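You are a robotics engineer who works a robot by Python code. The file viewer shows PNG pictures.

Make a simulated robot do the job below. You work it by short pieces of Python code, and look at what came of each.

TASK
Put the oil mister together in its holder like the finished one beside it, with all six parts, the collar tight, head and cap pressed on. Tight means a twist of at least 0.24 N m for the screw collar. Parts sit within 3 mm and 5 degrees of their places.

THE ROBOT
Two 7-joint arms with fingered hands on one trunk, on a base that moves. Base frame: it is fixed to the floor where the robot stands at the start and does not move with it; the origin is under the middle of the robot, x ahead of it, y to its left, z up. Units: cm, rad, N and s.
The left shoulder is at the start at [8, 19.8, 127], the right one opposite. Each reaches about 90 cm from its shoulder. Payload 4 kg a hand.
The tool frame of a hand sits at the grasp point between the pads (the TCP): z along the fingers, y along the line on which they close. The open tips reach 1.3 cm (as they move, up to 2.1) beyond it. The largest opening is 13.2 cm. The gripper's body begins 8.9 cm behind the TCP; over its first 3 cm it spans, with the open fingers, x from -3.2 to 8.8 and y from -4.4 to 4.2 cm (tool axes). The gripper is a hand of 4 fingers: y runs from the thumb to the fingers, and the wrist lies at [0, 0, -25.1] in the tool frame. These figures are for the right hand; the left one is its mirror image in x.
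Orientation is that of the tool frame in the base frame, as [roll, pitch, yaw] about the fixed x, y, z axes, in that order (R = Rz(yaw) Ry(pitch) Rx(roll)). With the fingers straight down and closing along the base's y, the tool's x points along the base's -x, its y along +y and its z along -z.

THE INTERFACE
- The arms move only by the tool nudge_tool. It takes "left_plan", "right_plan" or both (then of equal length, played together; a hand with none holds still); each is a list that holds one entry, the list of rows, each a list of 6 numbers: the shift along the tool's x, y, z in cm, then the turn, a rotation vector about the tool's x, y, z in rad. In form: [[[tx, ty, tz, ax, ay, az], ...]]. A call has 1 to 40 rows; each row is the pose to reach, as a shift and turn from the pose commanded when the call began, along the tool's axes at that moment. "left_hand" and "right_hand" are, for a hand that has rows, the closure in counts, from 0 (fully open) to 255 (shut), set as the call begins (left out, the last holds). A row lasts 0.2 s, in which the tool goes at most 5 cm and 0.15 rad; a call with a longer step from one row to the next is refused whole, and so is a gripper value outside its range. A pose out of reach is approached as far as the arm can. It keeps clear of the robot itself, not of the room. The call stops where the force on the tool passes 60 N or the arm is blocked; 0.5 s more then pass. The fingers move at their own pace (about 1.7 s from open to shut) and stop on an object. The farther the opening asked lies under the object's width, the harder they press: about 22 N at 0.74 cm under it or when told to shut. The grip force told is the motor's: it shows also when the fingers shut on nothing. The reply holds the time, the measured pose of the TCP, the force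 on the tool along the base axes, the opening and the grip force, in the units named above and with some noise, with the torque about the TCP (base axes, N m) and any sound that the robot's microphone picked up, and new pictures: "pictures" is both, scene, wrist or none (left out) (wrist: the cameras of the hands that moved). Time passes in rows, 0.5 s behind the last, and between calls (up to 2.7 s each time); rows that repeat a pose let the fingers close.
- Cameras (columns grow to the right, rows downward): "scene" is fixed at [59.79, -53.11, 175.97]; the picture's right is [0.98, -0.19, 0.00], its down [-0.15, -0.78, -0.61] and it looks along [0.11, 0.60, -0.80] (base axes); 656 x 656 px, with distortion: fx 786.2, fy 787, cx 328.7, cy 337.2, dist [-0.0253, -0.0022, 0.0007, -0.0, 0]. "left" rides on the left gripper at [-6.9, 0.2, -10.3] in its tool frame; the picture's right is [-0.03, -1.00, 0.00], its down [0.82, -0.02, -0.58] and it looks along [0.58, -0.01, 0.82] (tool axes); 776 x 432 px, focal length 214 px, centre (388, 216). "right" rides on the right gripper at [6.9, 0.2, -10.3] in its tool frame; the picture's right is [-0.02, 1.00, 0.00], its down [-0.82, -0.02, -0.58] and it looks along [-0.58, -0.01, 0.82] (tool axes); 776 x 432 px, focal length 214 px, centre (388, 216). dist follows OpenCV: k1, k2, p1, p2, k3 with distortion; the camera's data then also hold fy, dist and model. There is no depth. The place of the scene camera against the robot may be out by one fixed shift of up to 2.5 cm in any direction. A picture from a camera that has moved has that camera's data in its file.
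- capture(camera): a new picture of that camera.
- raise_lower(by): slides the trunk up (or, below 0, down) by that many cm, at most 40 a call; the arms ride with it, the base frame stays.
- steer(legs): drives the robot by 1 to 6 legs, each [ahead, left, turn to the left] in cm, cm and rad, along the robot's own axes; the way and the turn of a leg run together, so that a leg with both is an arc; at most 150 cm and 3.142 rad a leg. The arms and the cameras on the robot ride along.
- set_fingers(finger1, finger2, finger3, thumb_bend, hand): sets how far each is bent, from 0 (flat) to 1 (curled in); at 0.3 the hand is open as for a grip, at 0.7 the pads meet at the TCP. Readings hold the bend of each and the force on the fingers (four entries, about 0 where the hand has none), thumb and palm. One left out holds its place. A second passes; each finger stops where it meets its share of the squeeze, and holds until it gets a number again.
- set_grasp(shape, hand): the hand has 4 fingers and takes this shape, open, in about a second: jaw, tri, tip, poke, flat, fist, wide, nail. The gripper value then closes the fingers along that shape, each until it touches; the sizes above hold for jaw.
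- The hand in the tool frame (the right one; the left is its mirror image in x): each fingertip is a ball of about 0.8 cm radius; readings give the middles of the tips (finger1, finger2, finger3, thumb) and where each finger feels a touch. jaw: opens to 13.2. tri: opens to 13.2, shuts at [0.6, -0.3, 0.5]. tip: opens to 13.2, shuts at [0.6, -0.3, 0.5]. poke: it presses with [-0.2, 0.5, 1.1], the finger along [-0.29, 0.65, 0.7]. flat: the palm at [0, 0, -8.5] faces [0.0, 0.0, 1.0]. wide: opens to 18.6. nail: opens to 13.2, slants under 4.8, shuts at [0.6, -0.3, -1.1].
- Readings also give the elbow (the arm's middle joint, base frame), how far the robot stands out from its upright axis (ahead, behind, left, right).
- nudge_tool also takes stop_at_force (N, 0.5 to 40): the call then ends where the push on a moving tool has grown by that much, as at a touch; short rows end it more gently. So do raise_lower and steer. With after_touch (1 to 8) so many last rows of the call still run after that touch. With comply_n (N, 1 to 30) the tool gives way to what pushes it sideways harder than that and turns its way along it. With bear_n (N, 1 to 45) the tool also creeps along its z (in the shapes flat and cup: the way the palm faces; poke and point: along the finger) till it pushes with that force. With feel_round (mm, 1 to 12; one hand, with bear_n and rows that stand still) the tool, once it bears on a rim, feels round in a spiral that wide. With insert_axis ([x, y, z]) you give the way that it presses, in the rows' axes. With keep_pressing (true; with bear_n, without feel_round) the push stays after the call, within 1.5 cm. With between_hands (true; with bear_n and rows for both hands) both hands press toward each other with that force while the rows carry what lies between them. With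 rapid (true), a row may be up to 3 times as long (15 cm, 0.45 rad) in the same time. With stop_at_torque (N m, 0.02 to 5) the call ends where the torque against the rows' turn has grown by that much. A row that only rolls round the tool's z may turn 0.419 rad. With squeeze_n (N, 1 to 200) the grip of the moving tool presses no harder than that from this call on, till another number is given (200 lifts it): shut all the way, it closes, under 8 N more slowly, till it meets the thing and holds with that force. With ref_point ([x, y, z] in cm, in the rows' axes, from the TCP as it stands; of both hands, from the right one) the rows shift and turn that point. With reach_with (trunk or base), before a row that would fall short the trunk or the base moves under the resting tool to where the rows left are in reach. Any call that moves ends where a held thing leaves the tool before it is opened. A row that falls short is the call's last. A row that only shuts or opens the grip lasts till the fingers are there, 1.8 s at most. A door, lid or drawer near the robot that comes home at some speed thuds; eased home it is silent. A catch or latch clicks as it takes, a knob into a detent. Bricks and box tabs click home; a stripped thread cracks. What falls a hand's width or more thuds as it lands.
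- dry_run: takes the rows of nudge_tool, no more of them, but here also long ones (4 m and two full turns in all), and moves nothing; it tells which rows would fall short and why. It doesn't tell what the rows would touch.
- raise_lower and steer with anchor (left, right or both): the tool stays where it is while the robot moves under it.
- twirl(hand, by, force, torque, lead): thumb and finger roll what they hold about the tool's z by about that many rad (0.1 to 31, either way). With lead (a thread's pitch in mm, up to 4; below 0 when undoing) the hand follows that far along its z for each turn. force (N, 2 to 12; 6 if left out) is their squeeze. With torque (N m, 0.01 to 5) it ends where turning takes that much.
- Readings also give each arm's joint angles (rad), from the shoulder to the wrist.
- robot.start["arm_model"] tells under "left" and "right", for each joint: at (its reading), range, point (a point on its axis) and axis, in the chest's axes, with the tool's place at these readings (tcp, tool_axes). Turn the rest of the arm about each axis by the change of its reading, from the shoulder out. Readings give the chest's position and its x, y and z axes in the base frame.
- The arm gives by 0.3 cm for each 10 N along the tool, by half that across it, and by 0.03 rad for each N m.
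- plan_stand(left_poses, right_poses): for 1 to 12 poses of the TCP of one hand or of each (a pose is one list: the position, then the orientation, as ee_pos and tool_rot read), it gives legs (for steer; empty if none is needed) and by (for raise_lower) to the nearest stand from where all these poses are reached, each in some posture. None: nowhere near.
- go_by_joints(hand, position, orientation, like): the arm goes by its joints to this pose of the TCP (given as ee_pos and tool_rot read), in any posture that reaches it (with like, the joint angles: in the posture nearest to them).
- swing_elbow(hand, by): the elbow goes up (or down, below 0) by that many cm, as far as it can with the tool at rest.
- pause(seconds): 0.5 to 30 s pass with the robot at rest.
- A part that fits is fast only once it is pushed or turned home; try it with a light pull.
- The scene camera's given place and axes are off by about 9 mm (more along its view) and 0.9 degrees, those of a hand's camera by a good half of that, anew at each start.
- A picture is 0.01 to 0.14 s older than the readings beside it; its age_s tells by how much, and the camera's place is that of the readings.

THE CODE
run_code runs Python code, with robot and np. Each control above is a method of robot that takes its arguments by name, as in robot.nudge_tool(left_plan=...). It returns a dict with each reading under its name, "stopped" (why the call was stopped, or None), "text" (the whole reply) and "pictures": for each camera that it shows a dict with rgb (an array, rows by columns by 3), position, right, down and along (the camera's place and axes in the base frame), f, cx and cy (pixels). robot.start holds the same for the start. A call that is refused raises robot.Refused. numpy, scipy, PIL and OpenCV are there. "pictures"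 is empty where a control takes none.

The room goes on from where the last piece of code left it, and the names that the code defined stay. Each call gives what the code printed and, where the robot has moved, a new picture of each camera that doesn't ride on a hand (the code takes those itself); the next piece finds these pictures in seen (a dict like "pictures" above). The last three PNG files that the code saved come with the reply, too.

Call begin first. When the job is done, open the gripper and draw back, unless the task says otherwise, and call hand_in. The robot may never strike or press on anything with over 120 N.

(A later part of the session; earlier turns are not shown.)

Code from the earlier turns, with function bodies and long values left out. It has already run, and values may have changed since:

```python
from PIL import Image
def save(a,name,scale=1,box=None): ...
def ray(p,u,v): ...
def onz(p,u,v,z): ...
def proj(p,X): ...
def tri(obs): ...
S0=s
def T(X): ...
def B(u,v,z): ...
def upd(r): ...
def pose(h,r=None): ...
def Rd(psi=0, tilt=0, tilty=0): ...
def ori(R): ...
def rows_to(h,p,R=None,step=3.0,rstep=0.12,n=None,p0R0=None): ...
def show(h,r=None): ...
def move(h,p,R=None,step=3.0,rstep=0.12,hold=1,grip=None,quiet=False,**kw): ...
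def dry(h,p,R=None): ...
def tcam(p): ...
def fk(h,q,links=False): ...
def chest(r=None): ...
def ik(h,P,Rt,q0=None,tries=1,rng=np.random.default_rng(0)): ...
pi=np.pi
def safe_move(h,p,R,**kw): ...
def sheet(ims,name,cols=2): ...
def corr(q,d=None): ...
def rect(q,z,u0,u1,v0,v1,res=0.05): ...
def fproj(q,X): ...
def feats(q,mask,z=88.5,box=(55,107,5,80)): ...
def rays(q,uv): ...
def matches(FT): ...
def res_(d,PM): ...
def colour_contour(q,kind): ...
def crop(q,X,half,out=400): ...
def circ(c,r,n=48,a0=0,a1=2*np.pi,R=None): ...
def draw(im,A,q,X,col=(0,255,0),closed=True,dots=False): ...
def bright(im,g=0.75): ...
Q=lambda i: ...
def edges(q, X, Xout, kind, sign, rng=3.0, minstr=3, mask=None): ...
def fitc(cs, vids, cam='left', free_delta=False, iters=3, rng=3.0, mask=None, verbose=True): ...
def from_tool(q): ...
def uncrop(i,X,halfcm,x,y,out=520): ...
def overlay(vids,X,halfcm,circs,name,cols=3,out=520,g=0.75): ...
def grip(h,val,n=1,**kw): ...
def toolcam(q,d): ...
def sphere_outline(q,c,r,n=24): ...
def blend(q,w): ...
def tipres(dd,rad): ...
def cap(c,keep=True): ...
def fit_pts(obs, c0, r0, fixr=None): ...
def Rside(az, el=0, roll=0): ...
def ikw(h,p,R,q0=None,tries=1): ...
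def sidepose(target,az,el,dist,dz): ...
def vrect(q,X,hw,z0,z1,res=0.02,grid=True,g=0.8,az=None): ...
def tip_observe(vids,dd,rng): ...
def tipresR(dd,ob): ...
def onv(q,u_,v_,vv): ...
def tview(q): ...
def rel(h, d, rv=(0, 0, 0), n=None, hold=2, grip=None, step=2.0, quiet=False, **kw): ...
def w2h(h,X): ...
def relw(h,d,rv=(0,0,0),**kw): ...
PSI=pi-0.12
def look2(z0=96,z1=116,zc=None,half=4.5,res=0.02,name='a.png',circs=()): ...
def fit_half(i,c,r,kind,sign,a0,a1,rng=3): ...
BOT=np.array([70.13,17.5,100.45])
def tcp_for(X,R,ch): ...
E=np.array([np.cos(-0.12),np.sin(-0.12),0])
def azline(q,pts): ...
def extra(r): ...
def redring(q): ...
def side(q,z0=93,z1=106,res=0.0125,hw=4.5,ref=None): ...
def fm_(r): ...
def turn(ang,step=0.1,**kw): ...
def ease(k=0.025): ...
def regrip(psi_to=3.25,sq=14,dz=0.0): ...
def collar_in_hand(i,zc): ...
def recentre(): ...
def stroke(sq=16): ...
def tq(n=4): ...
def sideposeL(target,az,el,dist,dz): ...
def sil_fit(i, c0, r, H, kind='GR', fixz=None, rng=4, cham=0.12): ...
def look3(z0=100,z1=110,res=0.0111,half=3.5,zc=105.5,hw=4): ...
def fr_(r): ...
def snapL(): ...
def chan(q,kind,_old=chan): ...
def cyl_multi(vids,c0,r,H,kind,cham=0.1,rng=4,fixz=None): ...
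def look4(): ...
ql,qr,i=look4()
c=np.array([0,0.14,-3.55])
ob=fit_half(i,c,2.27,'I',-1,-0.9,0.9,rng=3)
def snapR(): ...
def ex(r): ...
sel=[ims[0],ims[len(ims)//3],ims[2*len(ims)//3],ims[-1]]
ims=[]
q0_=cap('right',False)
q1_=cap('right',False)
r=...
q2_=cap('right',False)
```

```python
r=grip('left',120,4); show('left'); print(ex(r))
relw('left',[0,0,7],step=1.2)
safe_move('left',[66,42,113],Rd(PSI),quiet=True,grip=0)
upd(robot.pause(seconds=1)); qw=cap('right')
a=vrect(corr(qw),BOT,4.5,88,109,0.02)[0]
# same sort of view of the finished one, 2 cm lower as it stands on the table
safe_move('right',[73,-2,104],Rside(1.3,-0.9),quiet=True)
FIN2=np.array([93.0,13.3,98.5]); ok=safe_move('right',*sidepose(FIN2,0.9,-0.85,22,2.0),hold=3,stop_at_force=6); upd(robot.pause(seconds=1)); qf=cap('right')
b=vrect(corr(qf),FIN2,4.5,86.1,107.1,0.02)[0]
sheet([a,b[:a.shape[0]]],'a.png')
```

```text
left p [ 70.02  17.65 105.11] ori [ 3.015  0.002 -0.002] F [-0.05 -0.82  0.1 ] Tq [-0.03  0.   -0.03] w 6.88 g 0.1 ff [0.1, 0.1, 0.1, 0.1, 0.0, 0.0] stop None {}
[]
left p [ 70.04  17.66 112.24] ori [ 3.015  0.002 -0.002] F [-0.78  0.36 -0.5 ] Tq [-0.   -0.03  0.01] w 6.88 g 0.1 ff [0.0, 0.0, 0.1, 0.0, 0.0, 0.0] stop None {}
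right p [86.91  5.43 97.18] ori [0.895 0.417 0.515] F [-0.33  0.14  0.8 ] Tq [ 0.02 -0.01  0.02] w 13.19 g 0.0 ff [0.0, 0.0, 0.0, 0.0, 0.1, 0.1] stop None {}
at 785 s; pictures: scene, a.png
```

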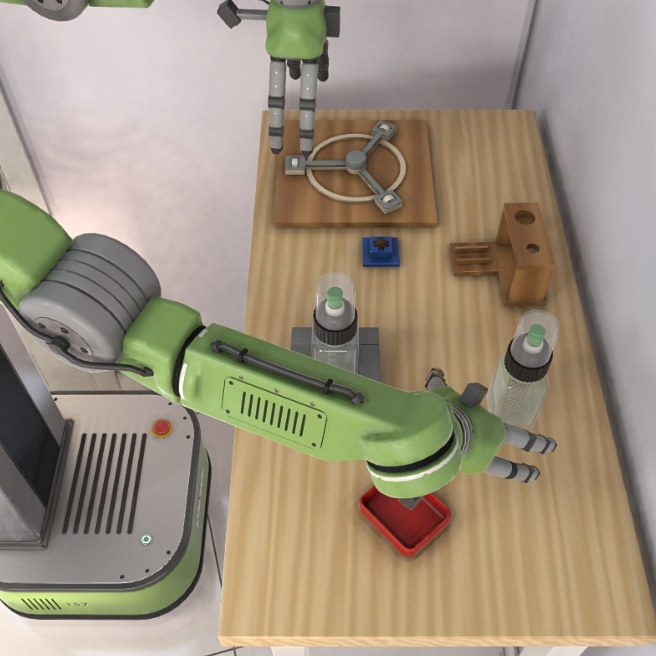

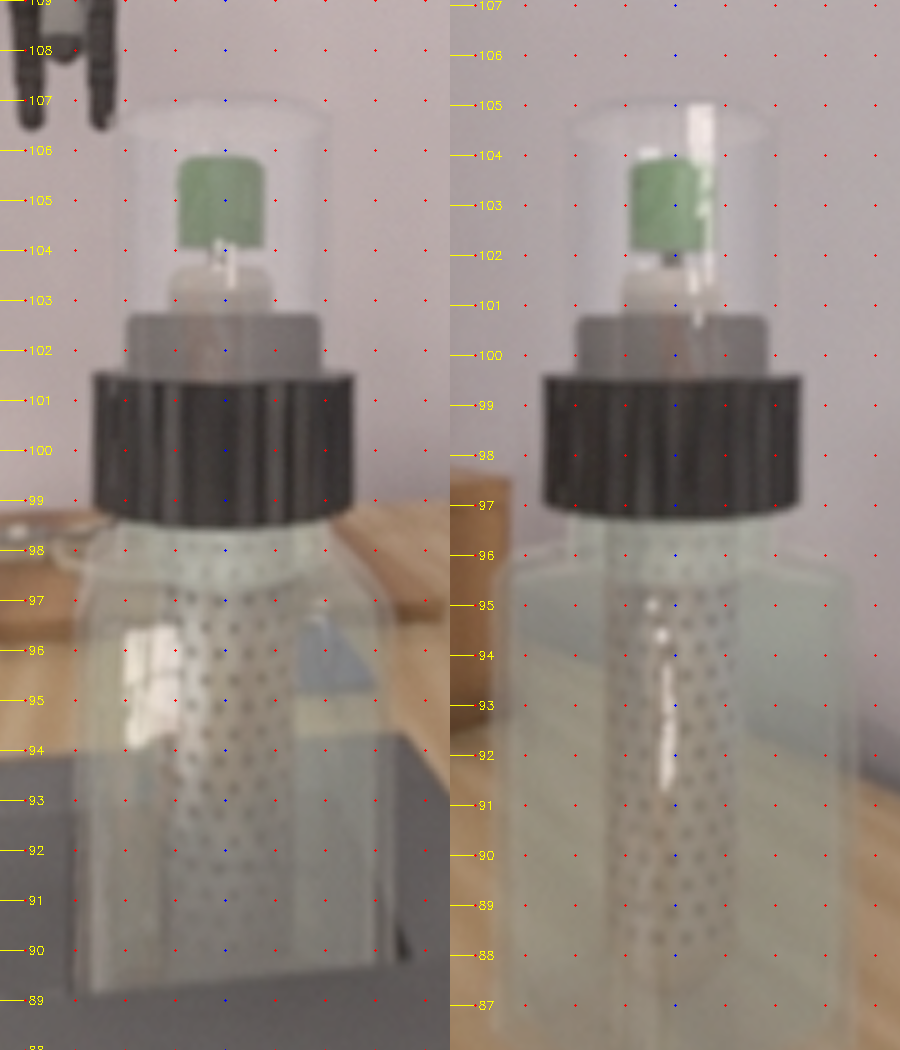

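```python
safe_move('right',[76,-6,104],Rside(0.9,-1.0),quiet=True)
safe_move('right',[58,-24,110],Rd(-0.3),quiet=True,rstep=0.14)
safe_move('right',[44,-32,110],Rd(-0.8),rstep=0.14)
safe_move('left',[68,50,113],Rd(PSI))
upd(robot.pause(seconds=2)); sc=cap('scene',False)
a=S0['rgb'][90:650,230:630]; b=sc['rgb'][90:650,230:630]
save(np.hstack([a,b]),'a.png',2)
```

```text
right p [ 43.99 -31.94 109.99] ori [-0.8   -0.003 -0.002] F [-0.25  0.26 -0.4 ] Tq [0.03 0.03 0.  ] w 13.19 g 0.1 ff [0.0, 0.0, 0.0, 0.0, 0.0, 0.0] stop None {}
left p [ 68.09  50.08 113.04] ori [ 3.022 -0.002 -0.002] F [-0.29  0.45  0.9 ] Tq [-0.01  0.01  0.02] w 13.19 g 0.1 ff [0.0, 0.0, 0.0, 0.0, 0.0, 0.1] stop None {}
at 795 s; pictures: scene, a.png
```

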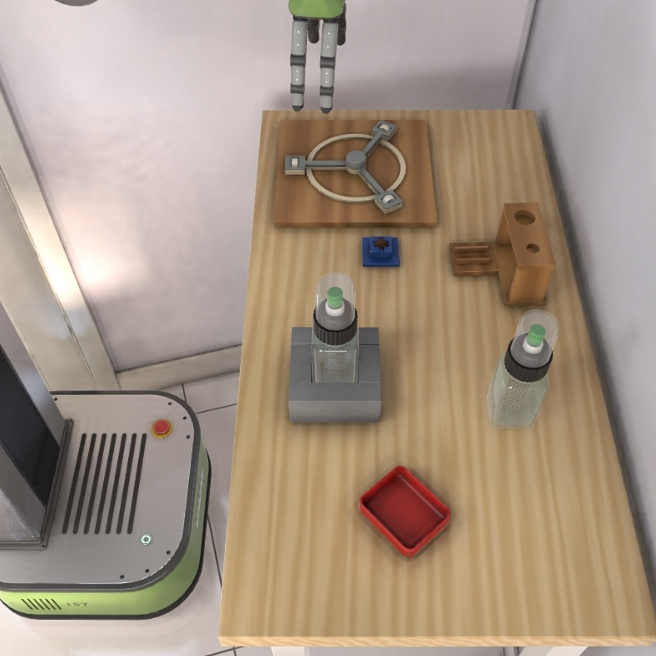

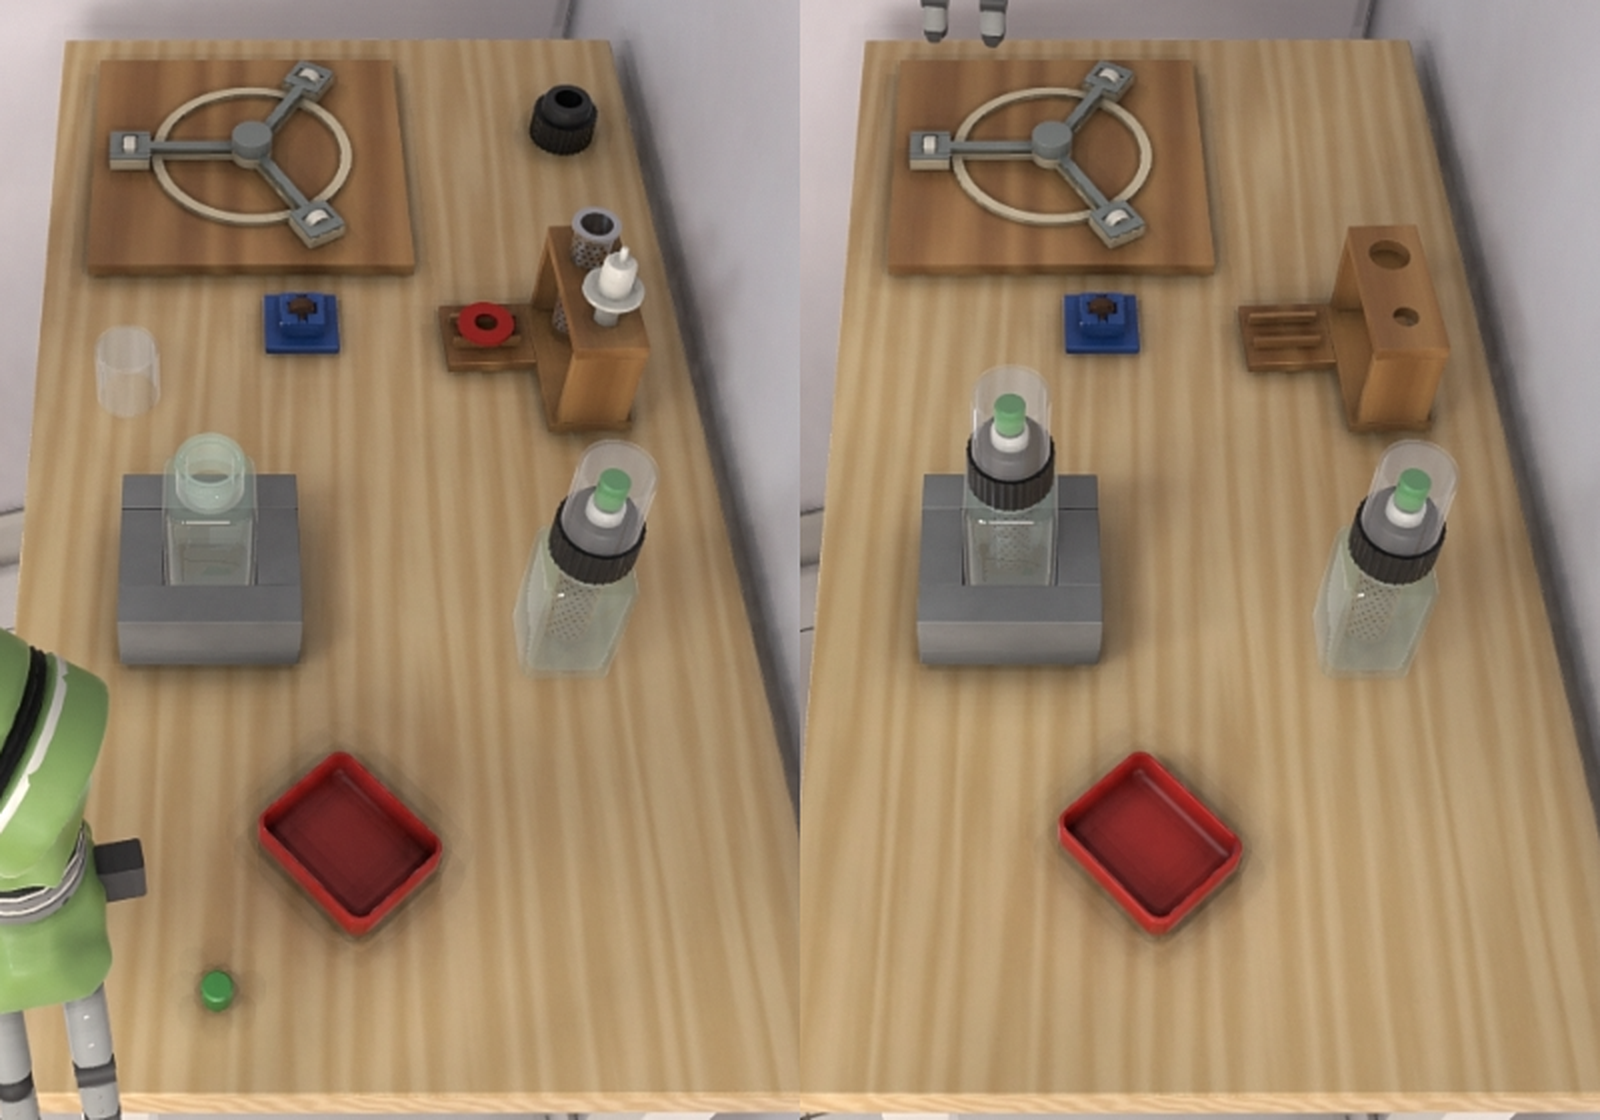

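Request:
hand_in()

```text
Handed in.
```

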